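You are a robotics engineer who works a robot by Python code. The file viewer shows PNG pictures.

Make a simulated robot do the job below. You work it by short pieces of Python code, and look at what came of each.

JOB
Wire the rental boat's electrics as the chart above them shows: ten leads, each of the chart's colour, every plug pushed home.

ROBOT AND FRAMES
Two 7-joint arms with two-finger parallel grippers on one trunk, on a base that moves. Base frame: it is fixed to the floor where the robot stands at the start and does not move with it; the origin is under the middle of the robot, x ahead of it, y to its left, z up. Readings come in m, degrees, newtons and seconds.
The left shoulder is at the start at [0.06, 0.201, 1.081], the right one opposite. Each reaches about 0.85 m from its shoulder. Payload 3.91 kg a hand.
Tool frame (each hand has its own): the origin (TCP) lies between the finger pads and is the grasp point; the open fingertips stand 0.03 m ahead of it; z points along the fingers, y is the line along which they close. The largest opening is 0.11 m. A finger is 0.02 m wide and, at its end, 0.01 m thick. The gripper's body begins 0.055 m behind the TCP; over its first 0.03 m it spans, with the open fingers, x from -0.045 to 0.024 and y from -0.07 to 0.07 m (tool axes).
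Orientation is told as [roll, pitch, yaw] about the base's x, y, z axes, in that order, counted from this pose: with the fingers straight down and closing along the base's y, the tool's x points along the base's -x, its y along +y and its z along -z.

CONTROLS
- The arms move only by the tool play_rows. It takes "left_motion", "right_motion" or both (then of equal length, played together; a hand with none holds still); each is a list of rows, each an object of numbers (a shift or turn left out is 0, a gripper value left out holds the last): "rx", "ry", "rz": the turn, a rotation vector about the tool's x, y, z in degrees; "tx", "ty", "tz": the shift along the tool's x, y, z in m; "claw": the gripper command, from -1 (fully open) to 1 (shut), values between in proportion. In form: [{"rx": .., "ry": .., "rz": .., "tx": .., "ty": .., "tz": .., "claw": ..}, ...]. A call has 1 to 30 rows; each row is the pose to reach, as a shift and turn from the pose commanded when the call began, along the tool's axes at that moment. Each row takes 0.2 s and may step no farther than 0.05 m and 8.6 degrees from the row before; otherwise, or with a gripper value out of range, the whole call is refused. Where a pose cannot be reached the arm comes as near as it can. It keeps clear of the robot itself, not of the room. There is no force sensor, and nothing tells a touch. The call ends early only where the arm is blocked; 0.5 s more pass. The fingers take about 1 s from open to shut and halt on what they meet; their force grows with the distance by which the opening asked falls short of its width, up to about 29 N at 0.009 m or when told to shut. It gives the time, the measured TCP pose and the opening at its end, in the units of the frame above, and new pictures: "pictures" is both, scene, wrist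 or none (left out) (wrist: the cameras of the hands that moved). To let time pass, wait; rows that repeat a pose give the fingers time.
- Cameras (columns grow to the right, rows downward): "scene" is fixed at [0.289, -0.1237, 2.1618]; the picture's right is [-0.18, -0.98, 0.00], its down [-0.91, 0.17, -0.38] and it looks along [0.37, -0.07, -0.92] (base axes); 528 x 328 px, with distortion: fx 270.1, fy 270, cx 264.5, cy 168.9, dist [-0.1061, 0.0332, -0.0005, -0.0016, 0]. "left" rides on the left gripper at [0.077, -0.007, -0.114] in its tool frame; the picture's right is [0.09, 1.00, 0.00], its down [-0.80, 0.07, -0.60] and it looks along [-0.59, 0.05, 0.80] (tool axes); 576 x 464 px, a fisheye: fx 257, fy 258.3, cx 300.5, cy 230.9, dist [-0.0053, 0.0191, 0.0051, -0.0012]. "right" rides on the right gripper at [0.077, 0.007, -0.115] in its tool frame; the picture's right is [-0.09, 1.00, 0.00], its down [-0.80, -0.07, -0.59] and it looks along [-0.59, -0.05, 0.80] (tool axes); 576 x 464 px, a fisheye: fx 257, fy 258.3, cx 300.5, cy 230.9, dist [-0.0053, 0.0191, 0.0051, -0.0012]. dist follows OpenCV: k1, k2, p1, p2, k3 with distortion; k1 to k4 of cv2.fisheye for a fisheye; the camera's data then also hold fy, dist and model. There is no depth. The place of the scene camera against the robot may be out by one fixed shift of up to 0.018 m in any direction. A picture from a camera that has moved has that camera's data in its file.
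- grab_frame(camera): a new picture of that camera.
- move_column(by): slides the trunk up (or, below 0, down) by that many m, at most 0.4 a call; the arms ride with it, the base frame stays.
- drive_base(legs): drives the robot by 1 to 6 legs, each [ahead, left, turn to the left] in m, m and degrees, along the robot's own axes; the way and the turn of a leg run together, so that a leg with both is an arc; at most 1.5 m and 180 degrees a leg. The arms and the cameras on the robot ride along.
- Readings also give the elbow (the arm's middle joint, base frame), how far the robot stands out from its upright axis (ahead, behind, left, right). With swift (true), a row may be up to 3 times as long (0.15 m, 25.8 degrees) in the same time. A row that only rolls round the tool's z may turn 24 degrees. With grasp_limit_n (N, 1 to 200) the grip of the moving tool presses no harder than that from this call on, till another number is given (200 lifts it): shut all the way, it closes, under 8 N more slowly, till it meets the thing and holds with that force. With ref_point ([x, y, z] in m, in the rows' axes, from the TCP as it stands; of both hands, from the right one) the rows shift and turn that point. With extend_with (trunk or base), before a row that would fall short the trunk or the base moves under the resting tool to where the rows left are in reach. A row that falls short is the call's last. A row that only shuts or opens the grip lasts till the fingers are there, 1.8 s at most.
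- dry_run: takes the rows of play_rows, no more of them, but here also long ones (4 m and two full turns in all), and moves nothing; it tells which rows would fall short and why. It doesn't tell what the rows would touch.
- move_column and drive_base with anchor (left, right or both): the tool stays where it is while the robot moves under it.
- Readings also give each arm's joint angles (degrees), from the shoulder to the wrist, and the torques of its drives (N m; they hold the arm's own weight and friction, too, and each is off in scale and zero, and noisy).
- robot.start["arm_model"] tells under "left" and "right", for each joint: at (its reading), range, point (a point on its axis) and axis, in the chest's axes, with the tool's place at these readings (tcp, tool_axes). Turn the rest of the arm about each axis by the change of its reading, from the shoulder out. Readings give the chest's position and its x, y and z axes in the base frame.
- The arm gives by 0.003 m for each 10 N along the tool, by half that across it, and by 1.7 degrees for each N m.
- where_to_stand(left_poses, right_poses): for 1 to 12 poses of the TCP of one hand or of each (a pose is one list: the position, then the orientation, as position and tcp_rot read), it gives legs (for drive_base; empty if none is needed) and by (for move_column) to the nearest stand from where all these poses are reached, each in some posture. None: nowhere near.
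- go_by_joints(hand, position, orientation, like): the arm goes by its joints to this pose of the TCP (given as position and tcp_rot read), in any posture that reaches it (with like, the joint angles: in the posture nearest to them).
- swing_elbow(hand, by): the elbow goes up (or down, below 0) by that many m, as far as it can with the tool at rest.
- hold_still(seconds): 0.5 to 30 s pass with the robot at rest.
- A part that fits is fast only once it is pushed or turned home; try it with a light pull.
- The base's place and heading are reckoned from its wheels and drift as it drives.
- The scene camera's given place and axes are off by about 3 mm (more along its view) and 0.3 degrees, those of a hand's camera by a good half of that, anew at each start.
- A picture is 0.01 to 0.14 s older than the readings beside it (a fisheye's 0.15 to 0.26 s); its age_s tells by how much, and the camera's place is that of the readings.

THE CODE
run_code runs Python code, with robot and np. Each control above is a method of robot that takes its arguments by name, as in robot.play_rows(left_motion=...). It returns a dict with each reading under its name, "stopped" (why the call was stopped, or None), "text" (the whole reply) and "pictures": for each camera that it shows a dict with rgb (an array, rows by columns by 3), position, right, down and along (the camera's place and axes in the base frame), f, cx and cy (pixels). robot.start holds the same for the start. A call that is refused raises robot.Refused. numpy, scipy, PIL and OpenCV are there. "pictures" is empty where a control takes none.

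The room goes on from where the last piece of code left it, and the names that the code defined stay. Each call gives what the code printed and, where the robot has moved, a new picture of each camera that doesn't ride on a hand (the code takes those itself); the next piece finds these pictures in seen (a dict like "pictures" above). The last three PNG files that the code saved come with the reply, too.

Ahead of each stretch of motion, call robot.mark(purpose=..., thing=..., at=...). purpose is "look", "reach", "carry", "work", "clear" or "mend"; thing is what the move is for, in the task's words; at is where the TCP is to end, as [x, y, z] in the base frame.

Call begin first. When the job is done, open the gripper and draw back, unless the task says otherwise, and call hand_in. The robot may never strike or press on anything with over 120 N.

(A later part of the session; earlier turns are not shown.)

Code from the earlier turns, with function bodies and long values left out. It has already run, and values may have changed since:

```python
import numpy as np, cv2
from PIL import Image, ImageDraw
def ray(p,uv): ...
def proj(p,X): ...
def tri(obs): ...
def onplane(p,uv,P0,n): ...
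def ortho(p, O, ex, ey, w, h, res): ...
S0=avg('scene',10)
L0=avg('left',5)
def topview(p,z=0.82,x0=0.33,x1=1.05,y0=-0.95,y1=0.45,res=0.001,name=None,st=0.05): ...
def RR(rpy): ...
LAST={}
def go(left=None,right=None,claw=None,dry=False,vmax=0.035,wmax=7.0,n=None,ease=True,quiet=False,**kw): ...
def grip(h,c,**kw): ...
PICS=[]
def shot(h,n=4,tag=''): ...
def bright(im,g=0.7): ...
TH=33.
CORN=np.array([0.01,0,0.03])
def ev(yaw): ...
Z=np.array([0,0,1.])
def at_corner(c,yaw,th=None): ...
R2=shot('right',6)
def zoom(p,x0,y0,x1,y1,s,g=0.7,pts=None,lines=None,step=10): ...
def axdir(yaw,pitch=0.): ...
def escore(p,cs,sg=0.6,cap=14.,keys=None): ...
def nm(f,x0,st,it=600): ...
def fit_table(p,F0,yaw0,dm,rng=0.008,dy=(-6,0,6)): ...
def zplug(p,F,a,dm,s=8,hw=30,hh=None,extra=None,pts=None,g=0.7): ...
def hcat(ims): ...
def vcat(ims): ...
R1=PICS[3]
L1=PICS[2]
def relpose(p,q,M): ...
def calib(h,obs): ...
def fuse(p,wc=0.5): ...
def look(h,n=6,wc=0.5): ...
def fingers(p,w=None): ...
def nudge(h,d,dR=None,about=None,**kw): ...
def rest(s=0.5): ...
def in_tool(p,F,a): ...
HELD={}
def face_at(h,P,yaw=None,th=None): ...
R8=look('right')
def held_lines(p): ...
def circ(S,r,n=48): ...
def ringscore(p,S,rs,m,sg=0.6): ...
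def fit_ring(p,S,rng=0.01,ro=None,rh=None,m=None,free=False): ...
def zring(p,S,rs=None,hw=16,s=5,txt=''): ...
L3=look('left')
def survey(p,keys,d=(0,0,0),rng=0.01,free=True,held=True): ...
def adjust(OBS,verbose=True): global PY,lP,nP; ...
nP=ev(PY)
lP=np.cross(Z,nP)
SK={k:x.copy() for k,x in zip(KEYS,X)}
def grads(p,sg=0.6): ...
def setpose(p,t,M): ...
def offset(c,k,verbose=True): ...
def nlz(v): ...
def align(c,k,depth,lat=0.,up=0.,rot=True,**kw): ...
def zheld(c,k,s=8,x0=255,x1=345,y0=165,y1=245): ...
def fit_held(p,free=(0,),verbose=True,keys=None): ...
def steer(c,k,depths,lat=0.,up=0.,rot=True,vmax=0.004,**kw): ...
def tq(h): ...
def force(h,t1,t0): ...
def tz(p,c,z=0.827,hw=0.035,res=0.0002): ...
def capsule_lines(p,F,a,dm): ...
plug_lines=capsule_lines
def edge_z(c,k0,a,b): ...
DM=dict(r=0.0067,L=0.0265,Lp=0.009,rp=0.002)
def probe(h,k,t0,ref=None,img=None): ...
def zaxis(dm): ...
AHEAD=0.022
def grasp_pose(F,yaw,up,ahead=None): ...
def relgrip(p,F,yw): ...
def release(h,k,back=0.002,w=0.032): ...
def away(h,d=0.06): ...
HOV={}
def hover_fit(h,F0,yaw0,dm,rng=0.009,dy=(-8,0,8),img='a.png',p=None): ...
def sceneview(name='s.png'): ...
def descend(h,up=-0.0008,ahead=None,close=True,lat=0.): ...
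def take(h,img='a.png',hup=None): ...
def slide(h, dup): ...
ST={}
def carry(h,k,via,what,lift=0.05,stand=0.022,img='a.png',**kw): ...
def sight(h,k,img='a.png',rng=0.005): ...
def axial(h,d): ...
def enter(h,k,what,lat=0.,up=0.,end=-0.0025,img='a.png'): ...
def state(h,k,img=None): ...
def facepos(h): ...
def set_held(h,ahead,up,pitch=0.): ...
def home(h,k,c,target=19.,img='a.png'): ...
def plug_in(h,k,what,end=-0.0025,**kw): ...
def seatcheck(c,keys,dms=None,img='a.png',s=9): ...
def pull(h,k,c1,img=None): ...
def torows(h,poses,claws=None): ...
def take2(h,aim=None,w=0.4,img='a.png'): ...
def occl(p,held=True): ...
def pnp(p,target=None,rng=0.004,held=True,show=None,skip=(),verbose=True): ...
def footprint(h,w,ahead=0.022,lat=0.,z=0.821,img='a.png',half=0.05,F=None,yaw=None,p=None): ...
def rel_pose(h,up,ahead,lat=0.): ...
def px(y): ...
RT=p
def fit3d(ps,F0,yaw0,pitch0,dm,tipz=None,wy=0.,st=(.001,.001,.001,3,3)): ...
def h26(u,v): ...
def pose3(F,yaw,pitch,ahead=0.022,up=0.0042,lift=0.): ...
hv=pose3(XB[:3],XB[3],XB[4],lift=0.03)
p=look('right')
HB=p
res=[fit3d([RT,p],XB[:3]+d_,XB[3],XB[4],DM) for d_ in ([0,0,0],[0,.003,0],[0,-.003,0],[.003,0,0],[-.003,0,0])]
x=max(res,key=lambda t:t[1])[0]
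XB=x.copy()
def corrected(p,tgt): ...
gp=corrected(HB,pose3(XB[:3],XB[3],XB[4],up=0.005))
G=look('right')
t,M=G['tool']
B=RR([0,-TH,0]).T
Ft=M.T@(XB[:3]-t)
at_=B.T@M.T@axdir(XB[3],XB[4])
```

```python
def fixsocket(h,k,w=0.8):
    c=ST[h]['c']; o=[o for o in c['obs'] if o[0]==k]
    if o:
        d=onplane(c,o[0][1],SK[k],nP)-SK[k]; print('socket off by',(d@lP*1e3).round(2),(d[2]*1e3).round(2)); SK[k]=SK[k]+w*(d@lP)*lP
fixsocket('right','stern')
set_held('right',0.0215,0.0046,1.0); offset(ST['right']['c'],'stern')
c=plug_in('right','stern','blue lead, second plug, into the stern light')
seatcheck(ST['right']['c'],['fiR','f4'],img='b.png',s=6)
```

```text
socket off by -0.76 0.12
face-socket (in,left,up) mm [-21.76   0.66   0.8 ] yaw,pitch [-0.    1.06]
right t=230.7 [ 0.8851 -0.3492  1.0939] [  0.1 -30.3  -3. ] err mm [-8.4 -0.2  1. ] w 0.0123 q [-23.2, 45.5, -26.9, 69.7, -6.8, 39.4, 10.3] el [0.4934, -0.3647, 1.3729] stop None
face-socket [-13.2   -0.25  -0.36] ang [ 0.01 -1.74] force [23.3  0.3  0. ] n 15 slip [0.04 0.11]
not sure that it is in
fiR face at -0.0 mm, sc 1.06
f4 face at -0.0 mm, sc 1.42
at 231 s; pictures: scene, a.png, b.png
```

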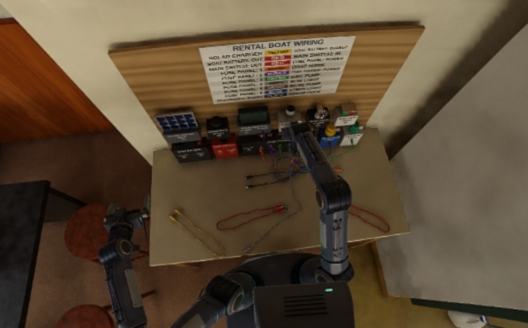

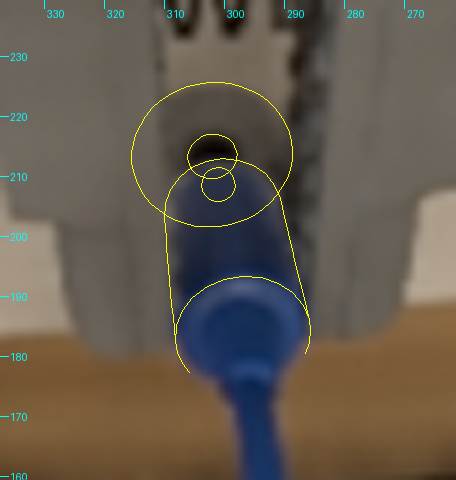

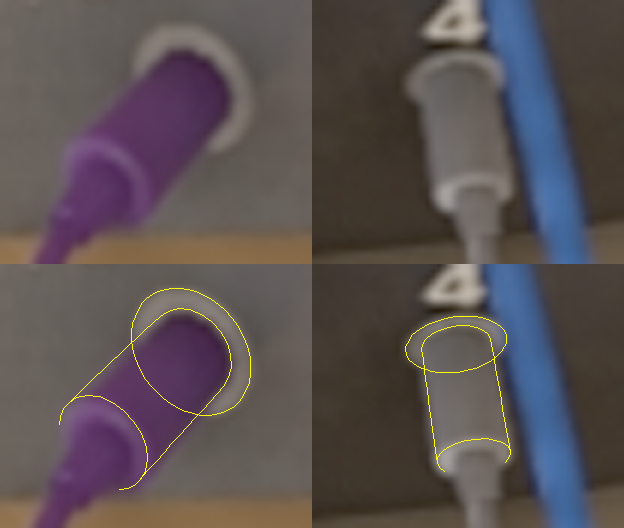

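```python
robot.mark(purpose='mend',thing='blue lead, second plug: ease off the face',at=face_at('right',SK['stern']-0.012*nP)[0].tolist())
nudge('right',-0.0125*nP+0.001*Z,ease=False,n=2,quiet=True); rest()
slide('right',-0.0021)
c=sight('right','stern',img='b.png')
c=plug_in('right','stern','blue lead, second plug, into the stern light',end=-0.003)
```

```text
held [25.3  0.   2.1]
pnp d [-2.9 -0.9  0.4] [-0.05  0.06 -0.17] sd [0.1 0.2 0.1] swI(-0.1,-0.1) swO(0.1,0.0) fP(-0.1,-0.1) fiL(0.0,0.0) stern(0.3,0.3) horn(-0.0,0.0) bow(0.0,-0.1) f5(0.0,0.1) f6(-0.1,0.2) bait(0.3,-0.1) fiR(-0.2,-0.0) f4(0.4,0.1) f3(0.1,-0.1) bilge(-0.1,-0.1) f2(-0.1,0.1)
face-socket (in,left,up) mm [-11.32  -0.34  -2.31] yaw,pitch [ 0.   -0.04]
held fit (0, 1) [-2.52 -0.24] sc 1.07 (from 0.91)
held fit (0, 1, 3) [ 1.2  -0.28  4.76] sc 1.13 (from 0.91)
right t=233.5 [ 0.8886 -0.3492  1.0958] [  0.  -31.6  -3. ] err mm [-0.8 -0.8 -0.4] w 0.0126 q [-23.5, 45.1, -27.1, 70.4, -7.1, 37.8, 10.6] el [0.4877, -0.3651, 1.3764] stop None
face-socket [-5.43 -0.22  0.67] ang [ 0.07 -0.65] force [ 5.4 -0.1 -0.5] n 15 slip [-0.32 -0.12]
face-socket [ 0.59 -0.04  0.86] ang [ 0.07 -1.13] force [12.5 -0.9  2. ] n 15 slip [-0.38  0.26]
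seat gap by the picture -2.39 mm
not home yet
at 236 s; pictures: scene, b.png, a.png
```

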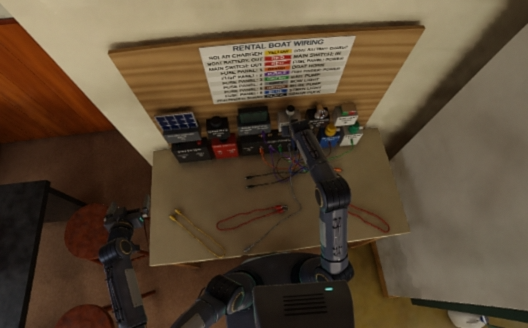

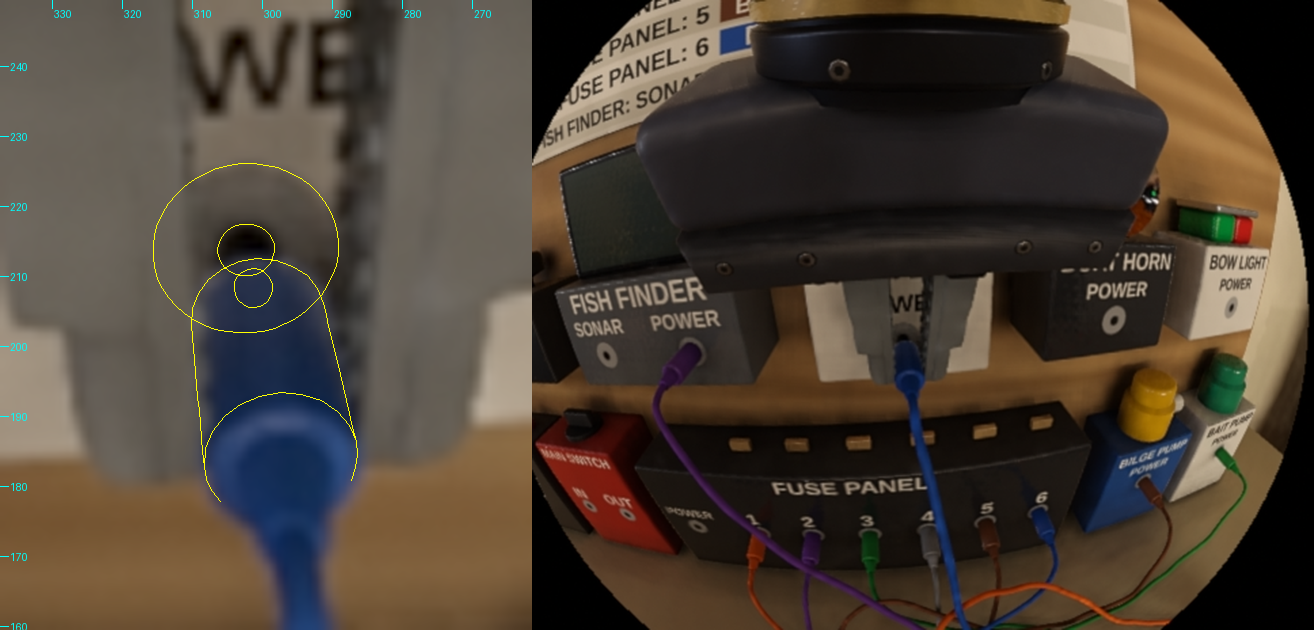

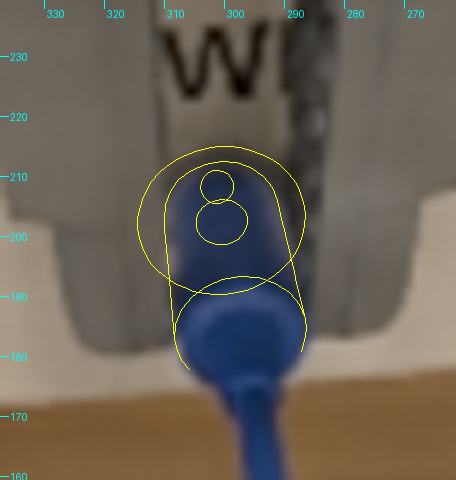

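```python
nudge('right',0.0025*nP,ease=False,n=1,quiet=True); rest(); c1=state('right','stern','a.png')
if c1['force'][0]>15 and c1['o'][0]-c['o'][0]<0.0006: c2=pull('right','stern',c1)
```

```text
face-socket [0.7  0.09 0.79] ang [ 0.07 -1.61] force [18.3 -0.9  3. ] n 15 slip [-0.35  0.1 ]
face-socket [0.67 0.12 0.64] ang [0.13 0.28] force [-4.8 -1.5  0.2] n 15 slip [-0.23  0.26]
moved under the pull -0.04 mm
at 238 s; pictures: scene, a.png
```

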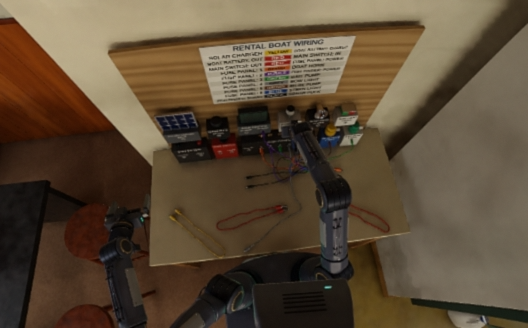

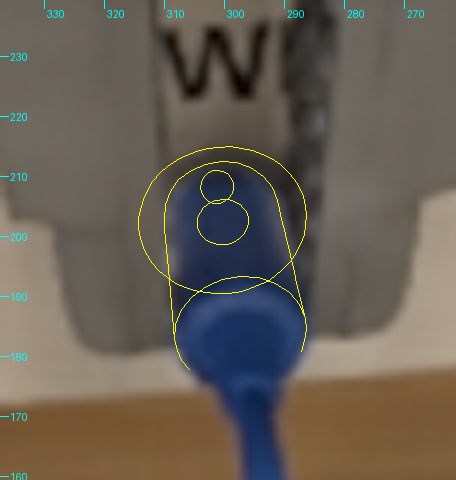

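```python
Sx=shot('scene',8)
So=[p for p in PICS if p['hand']=='scene']
def cable_pts(p,uvs,S,curve):
    cu=np.array([proj(S,[x,y,0.823]) for x,y in curve]); cu=np.vstack([np.linspace(a,b,30) for a,b in zip(cu[:-1],cu[1:])])
    for uv in uvs:
        d=ray(p,uv); X=p['position']+np.outer(np.linspace(0.08,0.35,270),d); u=proj(S,X)
        D=np.linalg.norm(u[:,None]-cu[None],axis=2).min(1); print(X[D.argmin()].round(3),D.min().round(1))
cable_pts(RT,[h26(*a) for a in ((910,112),(990,185),(1040,290),(1062,400),(1085,560),(1130,715))],Sx,[(0.85,-0.36),(0.865,-0.39),(0.855,-0.44),(0.83,-0.49),(0.795,-0.54),(0.77,-0.59)])
bright(topview(Sx,z=0.825,x0=0.68,x1=0.92,y0=-0.72,y1=-0.42,res=0.0004,st=0.02)).save('a.png')
```

```text
[ 0.806 -0.357  0.951] 0.1
[ 0.808 -0.407  0.937] 0.1
[ 0.803 -0.446  0.914] 0.1
[ 0.826 -0.456  0.863] 0.0
[ 0.853 -0.488  0.777] 0.5
[ 0.794 -0.559  0.808] 0.0
at 238 s; pictures: a.png
```

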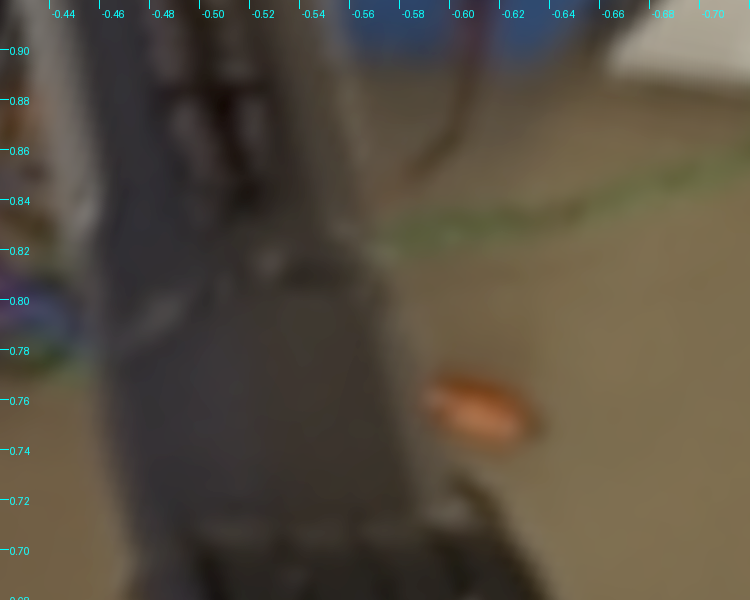

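```python
def near(pos,h='right'): return min([p for p in PICS if p['hand']==h and 'tool' in p],key=lambda p:np.linalg.norm(p['meas'][0]-pos))
Pa=pnp(near([0.7255,-0.3193,1.0373]),verbose=False); Pb=pnp(near([0.8761,-0.2194,1.0949]),verbose=False); Pc=pnp(near([0.8749,-0.3473,1.0931]),verbose=False)
def plane_view(p,k,dz0=0.03,dz1=0.15,w=0.16,off=0.):
    return bright(Image.fromarray(ortho(p,SK[k]+lP*w/2+Z*dz1-off*nP,-lP,-Z,w,dz1-dz0,0.0005)))
vcat([hcat([plane_view(p,'horn',off=o) for p in (Pa,Pb,R8,L3)]) for o in (0,0.012)]+[hcat([plane_view(p,'bow') for p in (Pc,Pb,L0,L1)])]+[hcat([plane_view(p,'solar',w=0.16) for p in (L3,R2,R1,S0)])]).save('a.png')
```

```text
at 238 s; pictures: a.png
```

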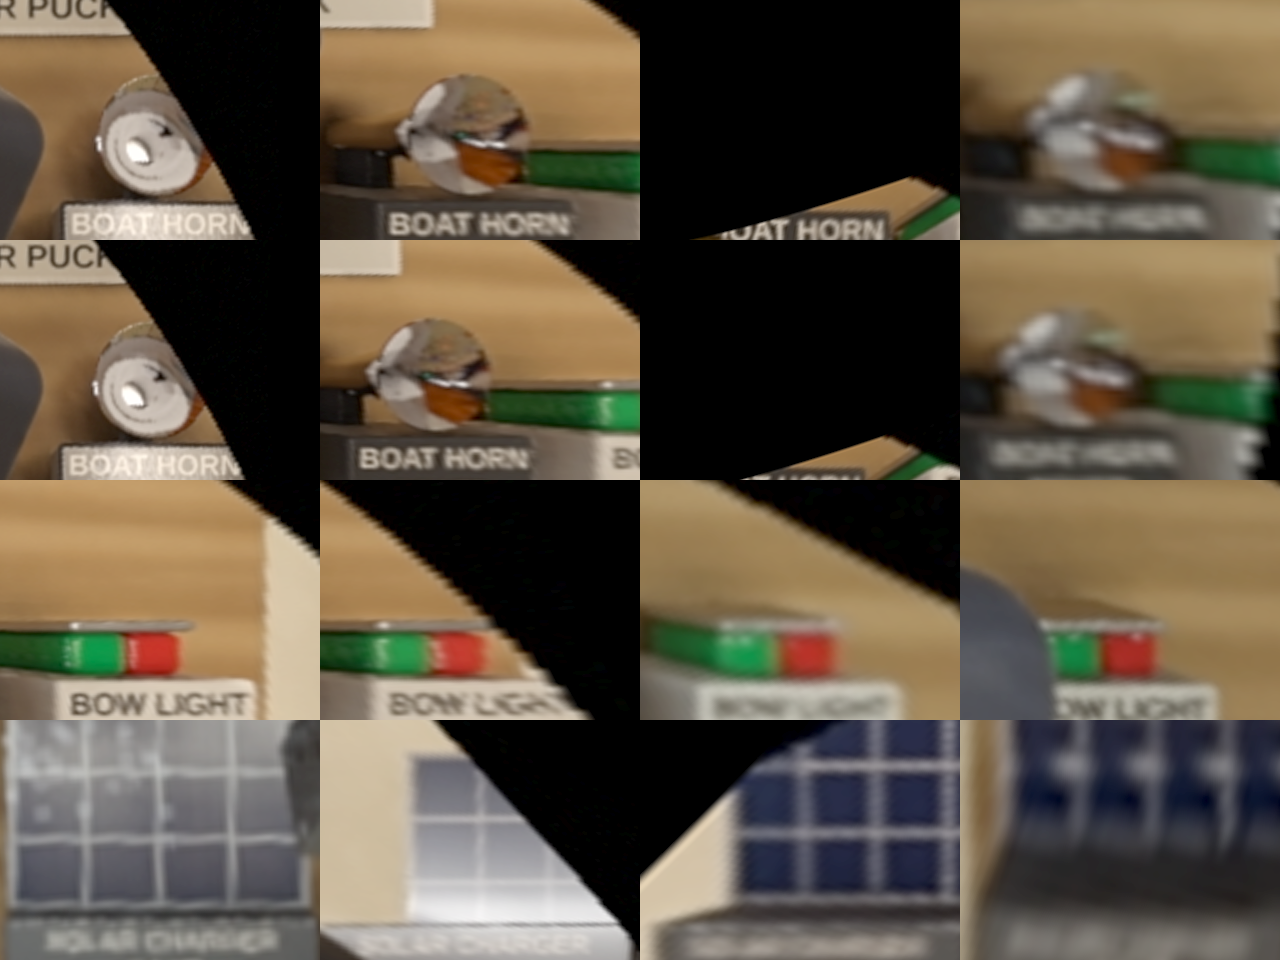

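```python
FB=np.array([0.758,-0.623,0.8247]); hv=grasp_pose(FB,-106,0.04,0.023)
wps=[away('right',0.05),at_corner([0.76,-0.50,1.03],-40),at_corner([0.762,-0.60,0.94],-90),hv]
d=go(right=wps+[grasp_pose(FB,-106,0)],dry=True)
if 'every row is in reach' in d['text']:
    robot.mark(purpose='clear',thing='blue lead, second plug',at=away('right')[0].tolist())
    release('right','stern',back=0.002,w=0.032)
    robot.mark(purpose='reach',thing='orange lead, second plug',at=hv[0].tolist())
    go(right=wps); rest()
    hover_fit('right',FB,-106,DM,rng=0.012,dy=(-12,-6,0,6,12))
```

```text
20 rows: every row is in reach
open 0.0314
right t=243.4 [ 0.7676 -0.5923  0.8902] [   0.   -33.  -106.1] err mm [ 1.1  0.9 -0.8] w 0.0314 q [-14.6, 76.8, -63.6, 67.0, 10.4, 52.1, 90.8] el [0.5874, -0.3222, 1.223] stop None
plug [ 0.7614 -0.621   0.8247] -110.1 sc 1.42 ahead,left,up,dyaw [21.7  3.4 39.4 -4.3]
at 244 s; pictures: scene, a.png
```

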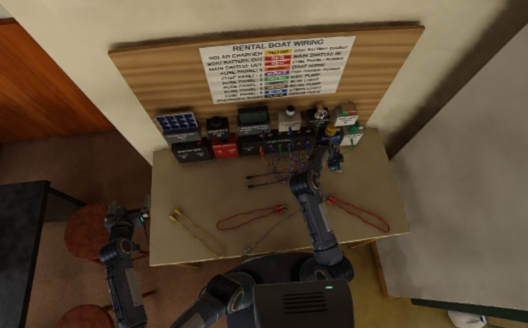

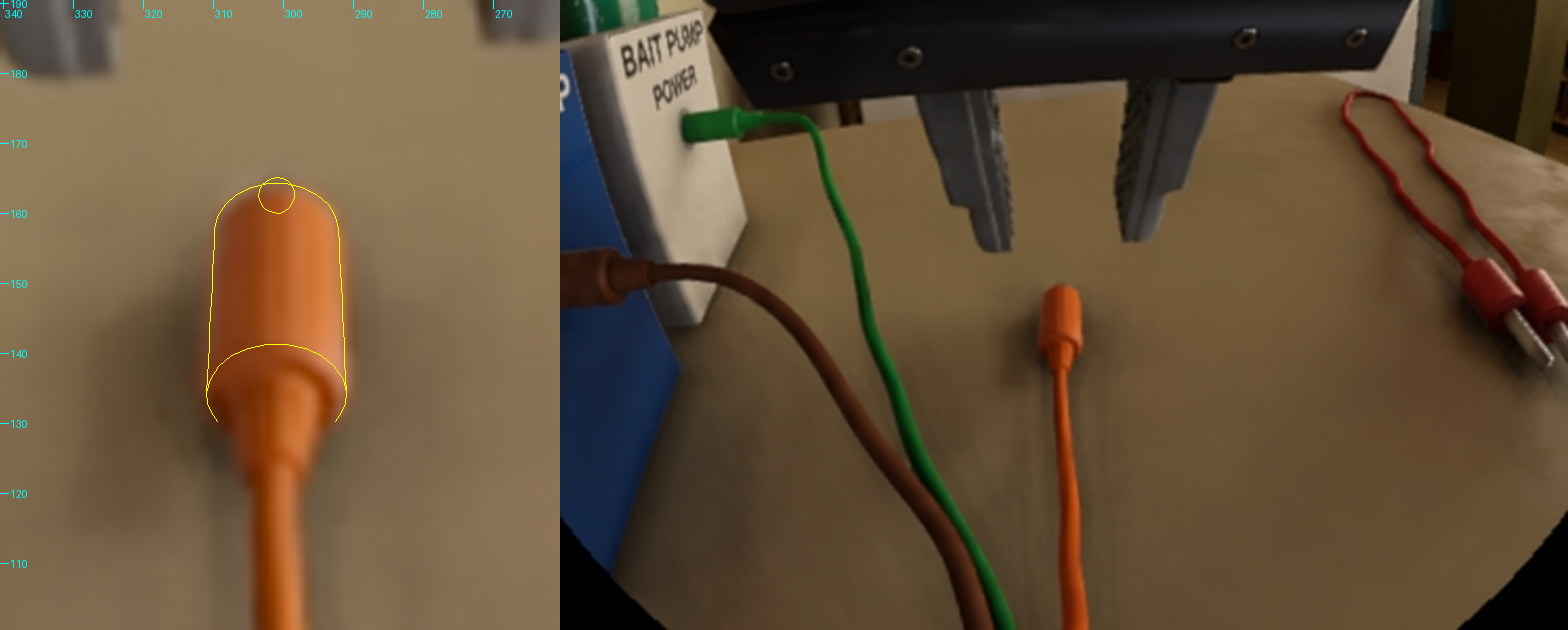

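```python
def check_close(h,tol=0.004,img='b.png',aim=None):
    V=HOV[h]; aim=aim or AHEAD; rest(); p=look(h); F,yw,sc=fit_table(p,V['F'],V['yaw'],V['dm'],0.006,(-5,0,5)); g=relgrip(p,F,yw); print('before closing',g,'force',force(h,tq(h),V['tq']))
    zoom(p,245,150,355,240,5,lines=plug_lines(p,F,ev(yw),V['dm'])).save(img)
    if abs(g[0]*1e-3-aim)<tol and abs(g[1])<4: grip(h,1.0); return True
    return False
robot.mark(purpose='reach',thing='orange lead, second plug',at=grasp_pose(HOV['right']['F'],-110,0)[0].tolist())
descend('right',up=-0.0012,close=False)
if check_close('right'): G=take2('right')
```

```text
force [ 1.3  1.3 -3.1]
before closing [20.1  0.2 -1.1 -0.6] force [ 1.4  1.6 -3.3]
right t=247.3 [ 0.7721 -0.5942  0.8505] [  -0.1  -33.3 -110.2] err mm [1.4 0.1 0.1] w 0.0126 q [-10.7, 82.2, -62.9, 60.8, 12.1, 54.3, 96.2] el [0.6006, -0.3295, 1.1856] stop None
held: face from corner [24.   0.   4.2] corner z 0.82 sc 1.18
held [23.4  0.   4.5]
at 247 s; pictures: scene, b.png, a.png
```

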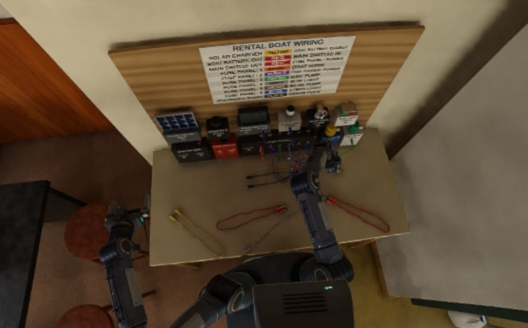

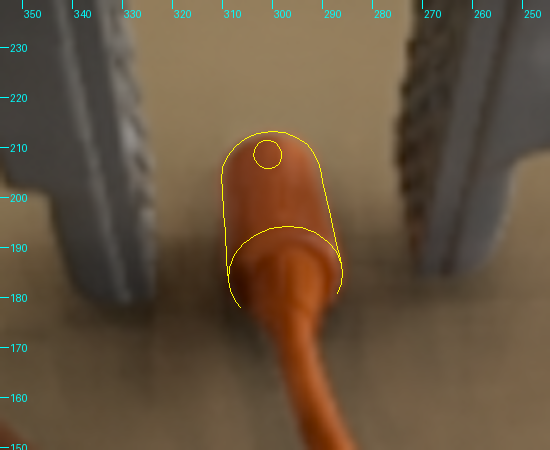

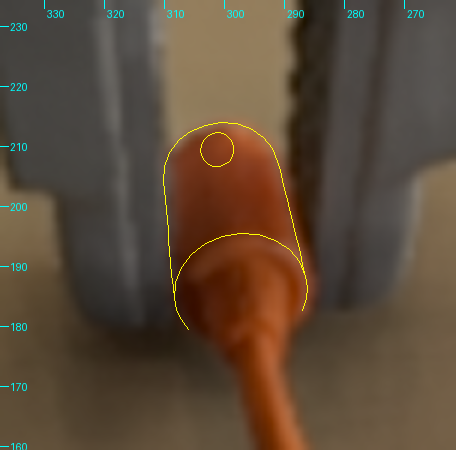

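```python
c=carry('right','horn',[(0.745,-0.57,0.98,-70),(0.81,-0.50,1.06,-15)],'orange lead, second plug, to the boat horn',lift=0.05)
sceneview()
```

```text
20 rows: every row is in reach
right t=251.9 [ 0.8634 -0.483   1.0923] [  0.  -33.   -2.9] err mm [-0.6  0.1 -1.1] w 0.0126 q [-6.0, 35.8, -19.5, 76.2, -5.8, 33.5, -5.6] el [0.469, -0.4471, 1.3833] stop None
pnp d [-2.6 -1.8  0.5] [-0.06  0.01 -0.16] sd [0.2 0.2 0.1] swO(0.2,0.5) fP(0.1,0.0) horn(0.2,-0.2) bow(0.0,-0.0) f5(-0.0,-0.1) f6(-0.2,0.1) bait(-0.1,0.1) fiR(-0.1,0.0) f4(-0.2,0.0) stern(0.0,-0.0) f3(0.0,-0.0) bilge(-0.2,0.2) f1(-0.3,-0.2)
face-socket (in,left,up) mm [-24.04  -0.7   -0.79] yaw,pitch [ 0.07 -0.07]
held fit (0, 1) [-0.48  0.07] sc 1.45 (from 1.45)
held fit (0, 1, 3) [0.73 0.04 1.37] sc 1.46 (from 1.45)
at 252 s; pictures: scene, a.png, s.png
```

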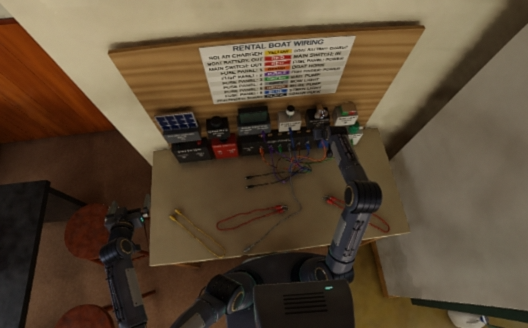

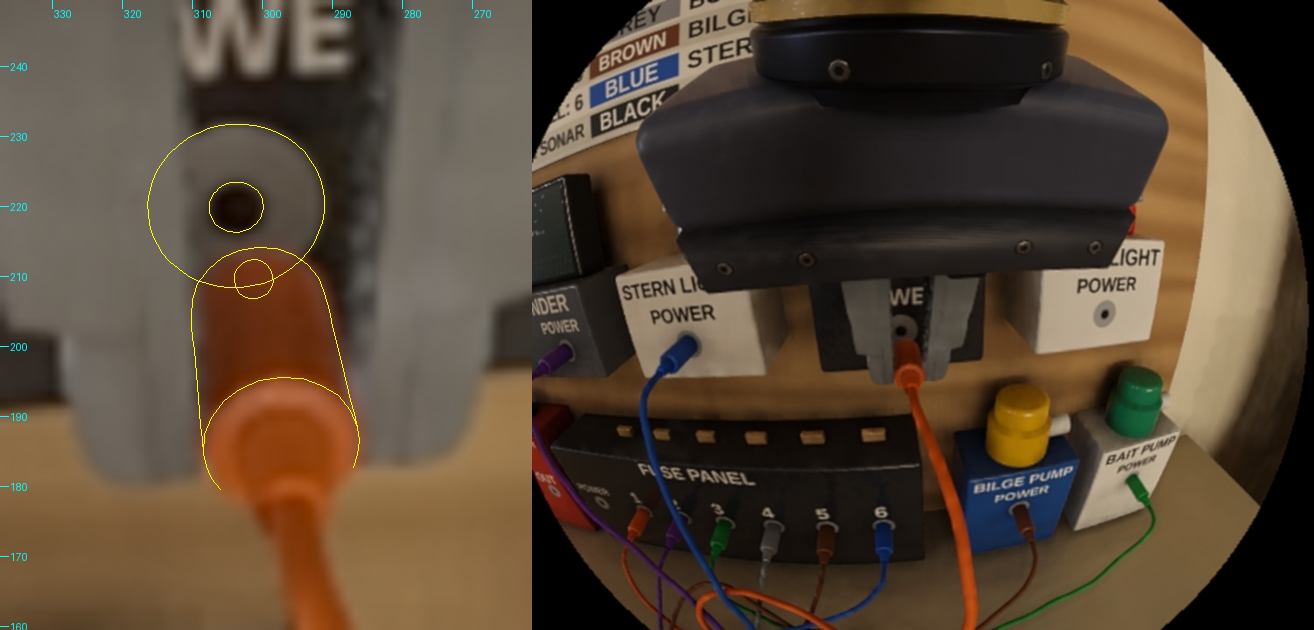

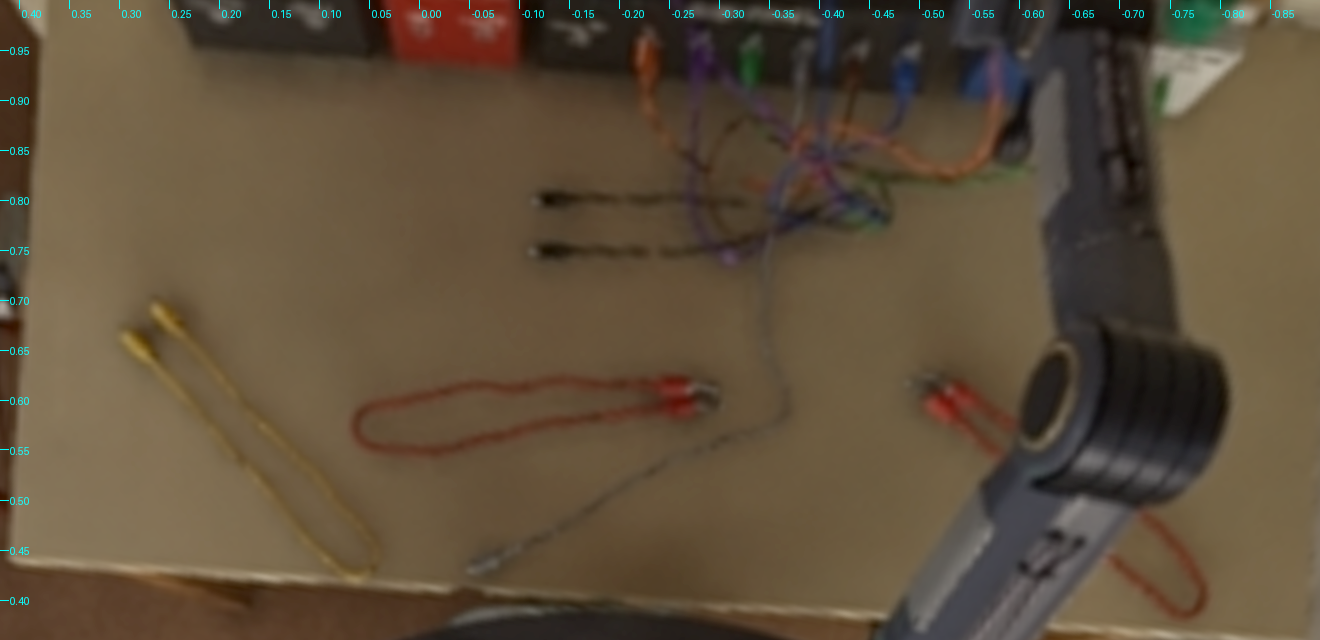

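```python
set_held('right',0.0230,0.0044,0); offset(ST['right']['c'],'horn')
c=plug_in('right','horn','orange lead, second plug, into the boat horn',end=-0.003)
seatcheck(ST['right']['c'],['stern','fiR'],img='b.png',s=6)
```

```text
face-socket (in,left,up) mm [-24.48  -0.7   -0.89] yaw,pitch [ 0.07 -0.07]
right t=253.6 [ 0.8835 -0.4834  1.0942] [  0.2 -32.2  -3. ] err mm [-2.   0.1 -0.1] w 0.0126 q [-5.1, 39.3, -18.9, 69.7, -5.2, 37.4, -5.5] el [0.4828, -0.4453, 1.3734] stop None
face-socket [-5.78  0.22  0.66] ang [ 0.05 -0.86] force [6.  0.1 4. ] n 12 slip [-0.22  0.05]
face-socket [-0.7   0.29  0.6 ] ang [-0.23 -1.38] force [18.5 -1.2  3.1] n 12 slip [-0.    0.27]
seat gap by the picture -0.57 mm
face-socket [-0.68  0.31  0.4 ] ang [-0.29  0.33] force [-4.8 -0.6  0.5] n 12 slip [-10.46 -18.58]
moved under the pull 0.02 mm
stern face at 0.2 mm, sc 1.79
fiR face at -0.0 mm, sc 1.01
at 257 s; pictures: scene, a.png, b.png
```

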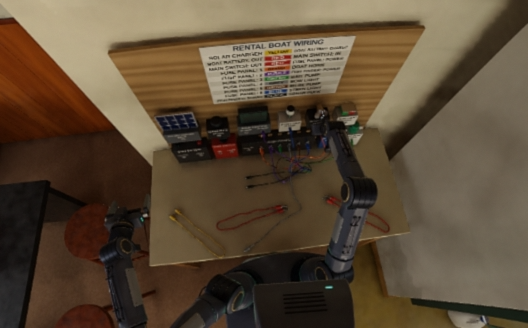

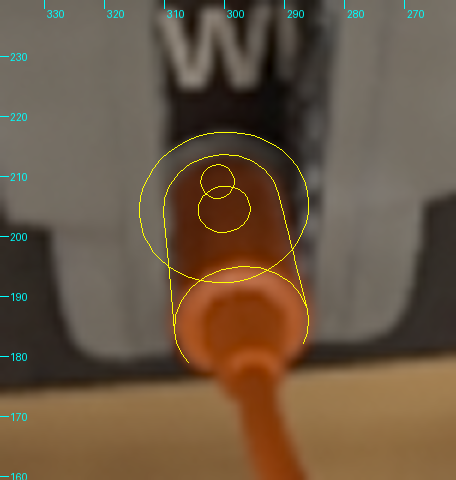

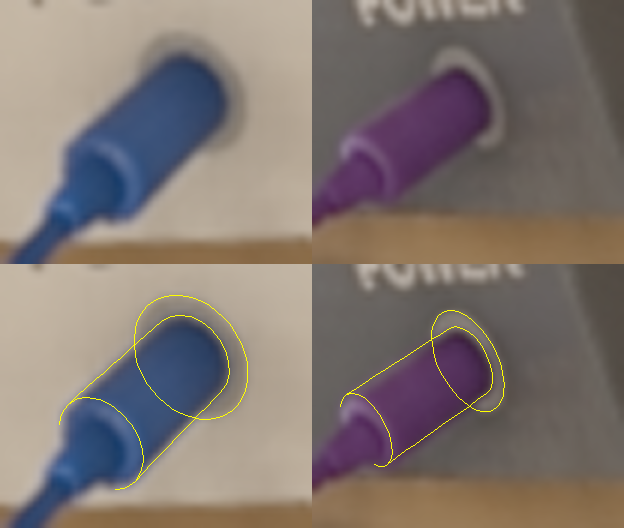

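```python
zheld(c,'horn',s=6,x0=262,x1=338,y0=160,y1=240).save('b.png')
FB=np.array([0.437,-0.047,0.8247]); hv=grasp_pose(FB,110,0.035,0.023)
wps=[away('right',0.05),at_corner([0.70,-0.40,1.05],30),at_corner([0.53,-0.15,0.93],85),hv]
d=go(right=wps+[grasp_pose(FB,110,0)],dry=True)
print(fit_table(RT,FB,110,DM,rng=0.012))
print(tri([(RT,h26(150,60)),(S0,(250,310))]))
Sx=shot('scene',8); bright(topview(Sx,z=0.825,x0=0.36,x1=0.52,y0=-0.20,y1=0.06,res=0.0004,st=0.02)).save('a.png')
```

```text
23 rows: every row is in reach
(array([ 0.4208, -0.0185,  0.8247]), np.float64(110.86017815842243), np.float64(1.6523429972763748))
(array([ 0.253 , -0.0072,  0.9609]), [array([32.1, -6.6]), array([-11.8, -17.5])])
at 257 s; pictures: scene, b.png, a.png
```

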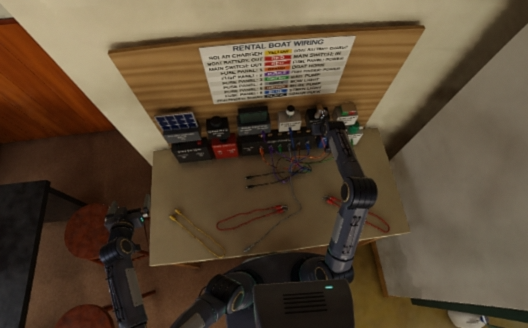

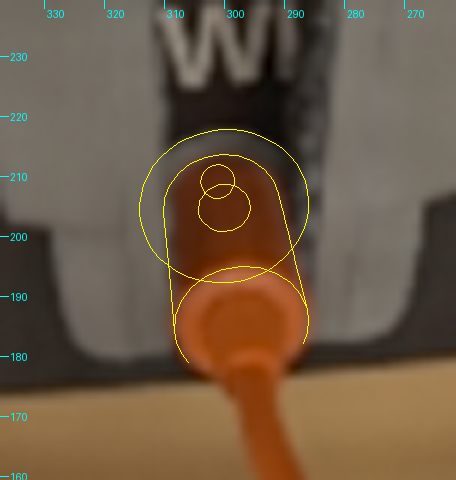

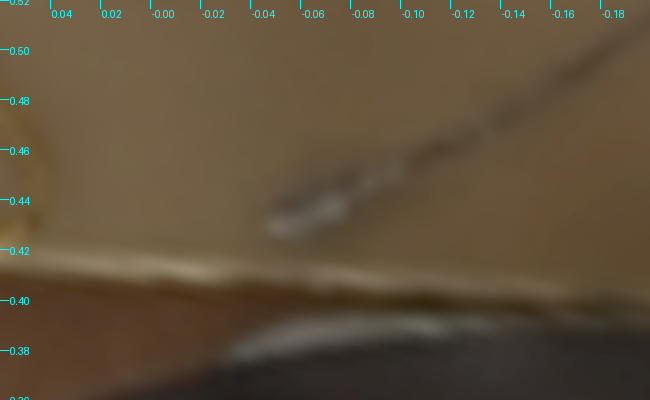

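```python
FB=np.array([0.440,-0.045,0.8247]); hv=grasp_pose(FB,113,0.035,0.024)
wps=[away('right',0.05),at_corner([0.70,-0.40,1.05],30),at_corner([0.54,-0.15,0.93],88),hv]
robot.mark(purpose='clear',thing='orange lead, second plug',at=away('right')[0].tolist())
release('right','horn',back=0.002,w=0.032)
robot.mark(purpose='reach',thing='grey lead, second plug',at=hv[0].tolist())
go(right=wps); rest()
hover_fit('right',FB,113,DM,rng=0.010)
```

```text
open 0.0317
right t=263.4 [ 0.4521 -0.0729  0.8879] [  0.2 -33.2 113. ] err mm [-0.4  1.5  1.9] w 0.0317 q [-18.8, 59.8, 18.2, 123.9, -5.1, 3.4, -76.7] el [0.5446, -0.3419, 1.3119] stop None
plug [ 0.4398 -0.0485  0.8247] 111.8 sc 0.92 ahead,left,up,dyaw [19.8  2.2 35.9 -1. ]
at 264 s; pictures: scene, a.png
```

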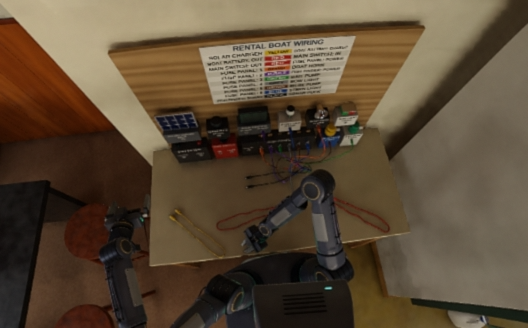

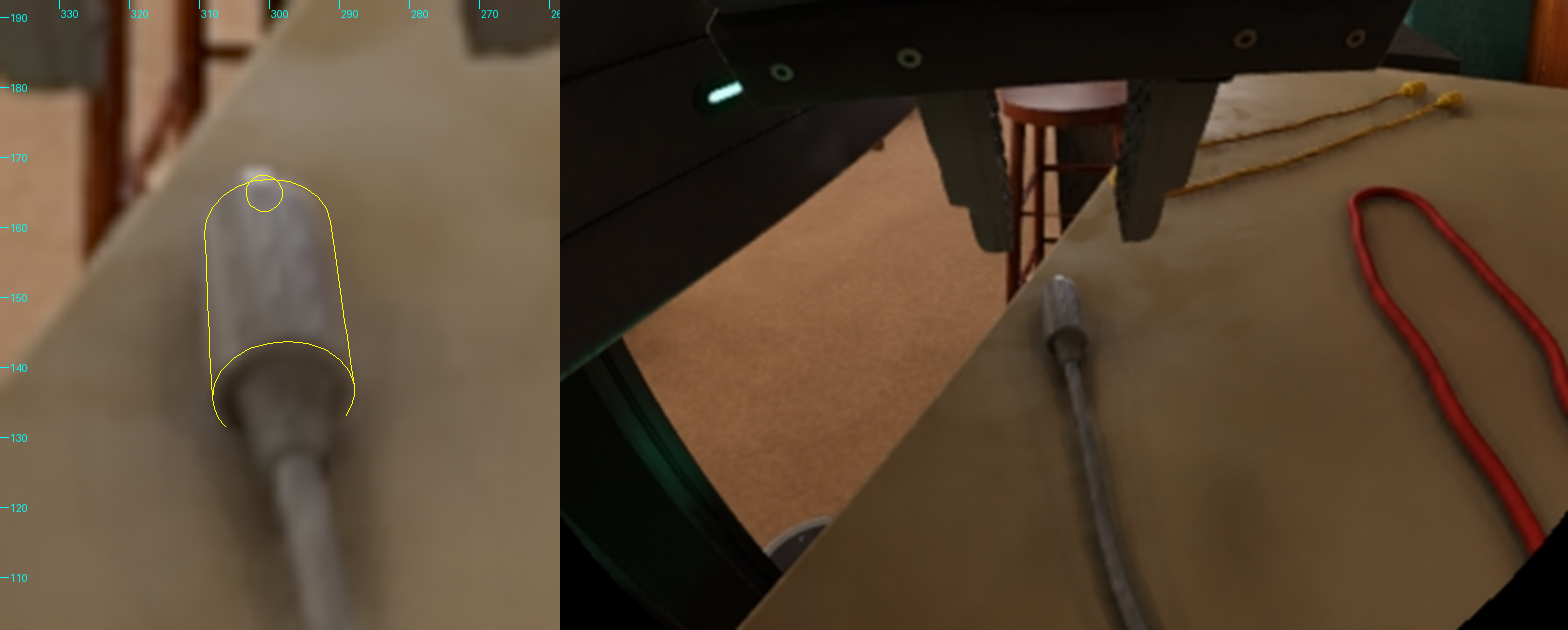

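```python
robot.mark(purpose='reach',thing='grey lead, second plug',at=grasp_pose(HOV['right']['F'],112,0)[0].tolist())
descend('right',up=-0.0012); G=take2('right',img='b.png')
if 0.011<LAST['r']['right_grip_width']<0.014:
    c=carry('right','bow',[(0.52,-0.22,0.98,80),(0.65,-0.43,1.14,40),(0.79,-0.61,1.10,0)],'grey lead, second plug, to the bow light',lift=0.035)
    sceneview()
```

```text
force [-0.6 -1.1 -3.8]
right t=265.8 [ 0.451  -0.0758  0.8501] [  0.  -33.2 111.9] err mm [0.  1.7 1.2] w 0.0125 q [-17.1, 66.3, 16.1, 123.1, -7.2, -2.3, -78.0] el [0.5653, -0.3332, 1.2812] stop None
force [-1.  -0.1 -3.7]
held: face from corner [25.3  0.   4.2] corner z 0.8194 sc 0.67
held [24.7  0.   4.5]
26 rows: every row is in reach
right t=272.4 [ 0.8562 -0.6181  1.0916] [  0.3 -33.1  -3.2] err mm [-0.1  0.5 -1.8] w 0.0128 q [25.1, 36.4, 8.1, 64.9, -16.5, 41.2, -14.3] el [0.4516, -0.5455, 1.3478] stop None
pnp d [-3.9 -2.3 -0.5] [ 0.05 -0.01 -0.05] sd [0.5 0.3 0.3] bow(0.3,0.3) f5(-0.2,-0.0) f6(-0.2,-0.1) horn(-0.2,-0.3) bait(0.1,-0.2) f4(-0.3,-0.1) stern(0.1,-0.0) f3(0.6,1.1) bilge(-0.2,0.0) f2(-0.0,0.2) f1(0.3,-0.1)
face-socket (in,left,up) mm [-21.74  -1.55  -1.74] yaw,pitch [-0.01  0.09]
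held fit (0, 1) [-0.17  0.38] sc 1.00 (from 0.97)
held fit (0, 1, 3) [-0.95  0.42 -1.2 ] sc 1.00 (from 0.97)
at 273 s; pictures: scene, b.png, a.png, s.png
```

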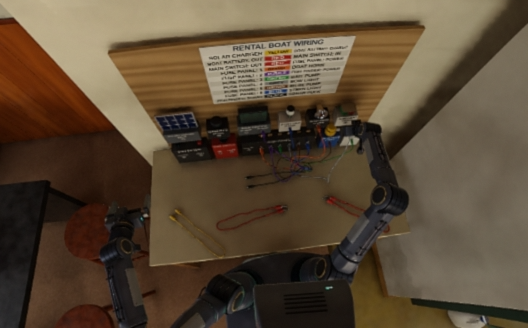

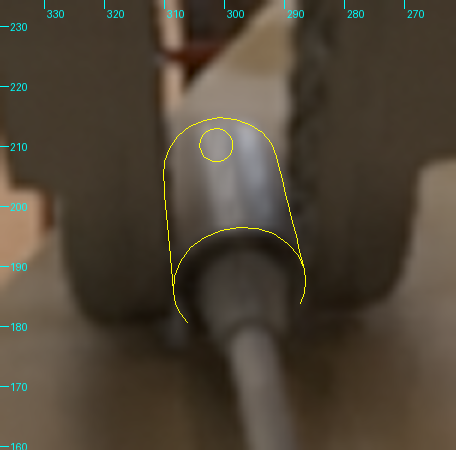

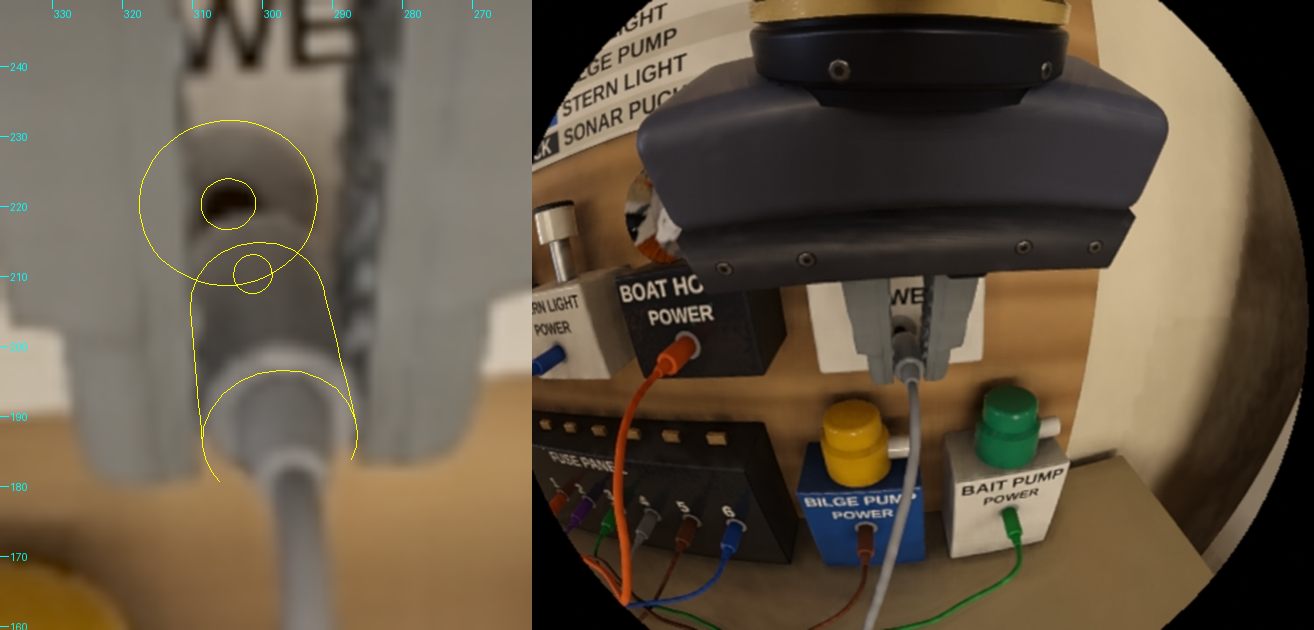

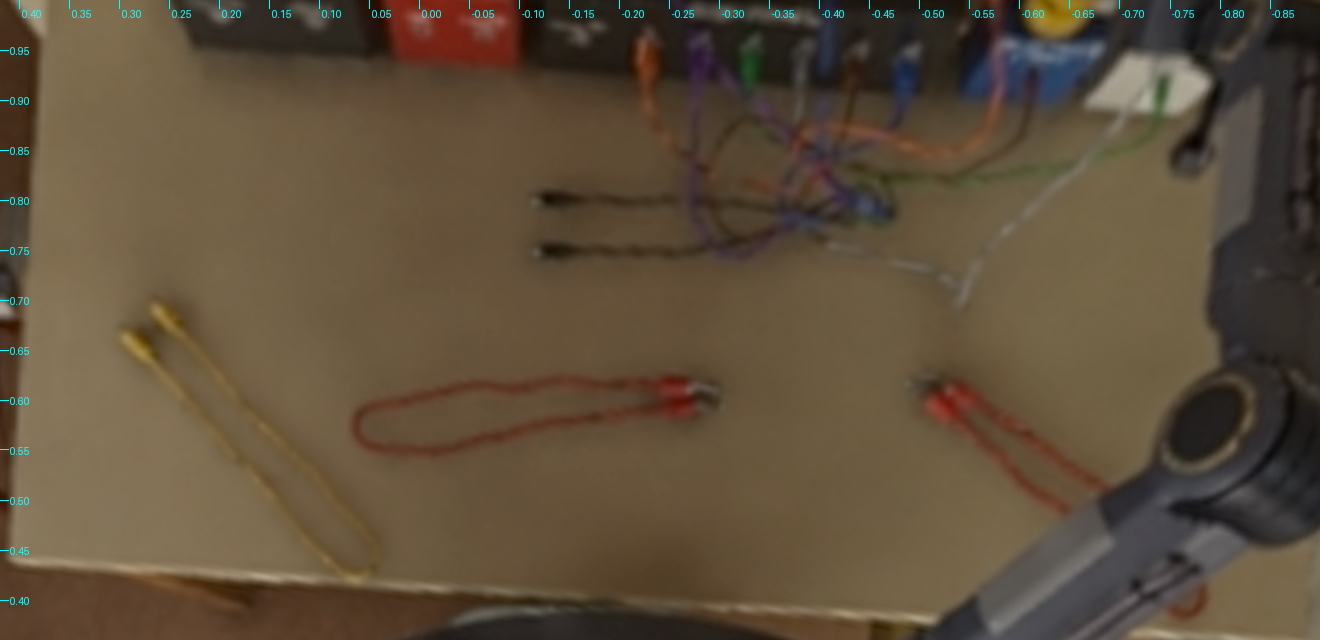

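```python
pA=near([0.8739,-0.3626,0.9123]); pB=ST['right']['p']
def ringfit(p,ahead,up,L=0.0265,r0=0.0067):
    t,M=p['tool']; B=RR([0,-TH,0]).T; C=np.array(p['position'])
    def cs(x,a=None):
        Rr=t+M@(CORN+B@np.array([ahead-L+x[0]*1e-3,x[1]*1e-3,up])); f=np.linspace(-2.0,2.0,41)
        return {'c':Rr+(r0+x[2]*1e-3)*(np.outer(np.cos(f),M@B[:,2])+np.outer(np.sin(f),M@B[:,1]))}
    x,v=nm(lambda x:-escore(p,cs(x)),[0,0,0],[.5,.3,.2]); return x.round(2),round(-v,2),proj(p,cs(x)['c'])
a=ringfit(pA,0.0219,0.004); b=ringfit(pB,0.025,0.0066); b2=ringfit(pB,0.030,0.0042)
print(a[:2],b[:2],b2[:2])
hcat([zoom(pA,280,168,316,226,12,g=0.6,step=2),zoom(pB,280,168,316,226,12,g=0.6,step=2),zoom(pB,280,168,316,226,12,g=0.6,step=2,lines=[b[2]])]).save('a.png')
```

```text
(array([-0.  ,  0.  , -0.09]), np.float64(1.6)) (array([ 0.59, -0.3 , -0.37]), np.float64(1.67)) (array([-0.19, -0.55, -0.17]), np.float64(1.67))
at 273 s; pictures: a.png
```

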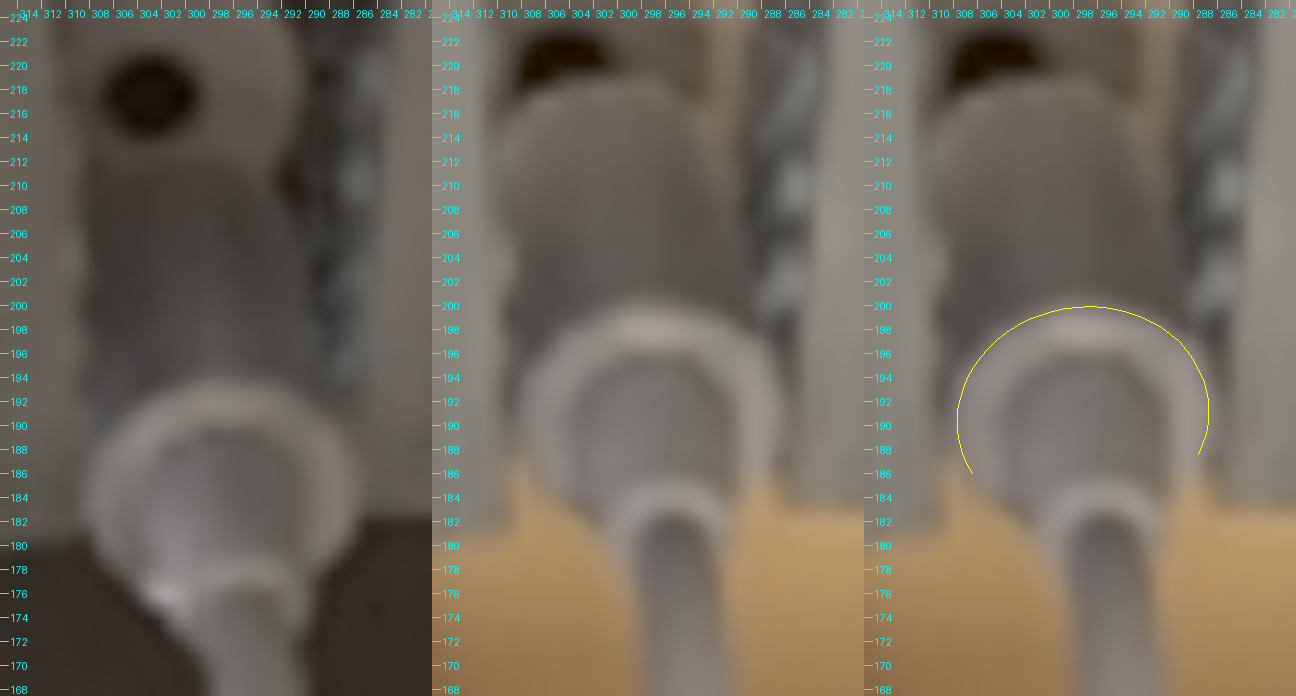

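```python
set_held('right',0.0283,0.0051,0.8); c=ST['right']['c']; fit_held(ST['right']['p'],(0,1)); fit_held(ST['right']['p'],(0,1,3)); offset(c,'bow')
zheld(c,'bow',s=6,x0=262,x1=338,y0=160,y1=240).save('b.png')
c=enter('right','bow','grey lead, second plug, into the bow light',end=-0.006)
```

```text
held fit (0, 1) [ 1.23 -0.48] sc 1.19 (from 1.07)
held fit (0, 1, 3) [ 2.69 -0.69  2.87] sc 1.26 (from 1.07)
face-socket (in,left,up) mm [-18.13  -1.56  -1.13] yaw,pitch [-0.01  0.89]
right t=274.1 [ 0.8695 -0.6189  1.0946] [ -0.2 -32.   -3. ] err mm [ 0.6 -1.2 -0.4] w 0.0128 q [23.6, 38.9, 7.6, 59.7, -17.1, 44.9, -13.8] el [0.4638, -0.5434, 1.3389] stop None
face-socket [-5.81  0.    1.33] ang [-0.02 -0.32] force [-1.1 -0.   1.1] n 5 slip [-0.05  0.04]
at 275 s; pictures: scene, b.png, a.png
```

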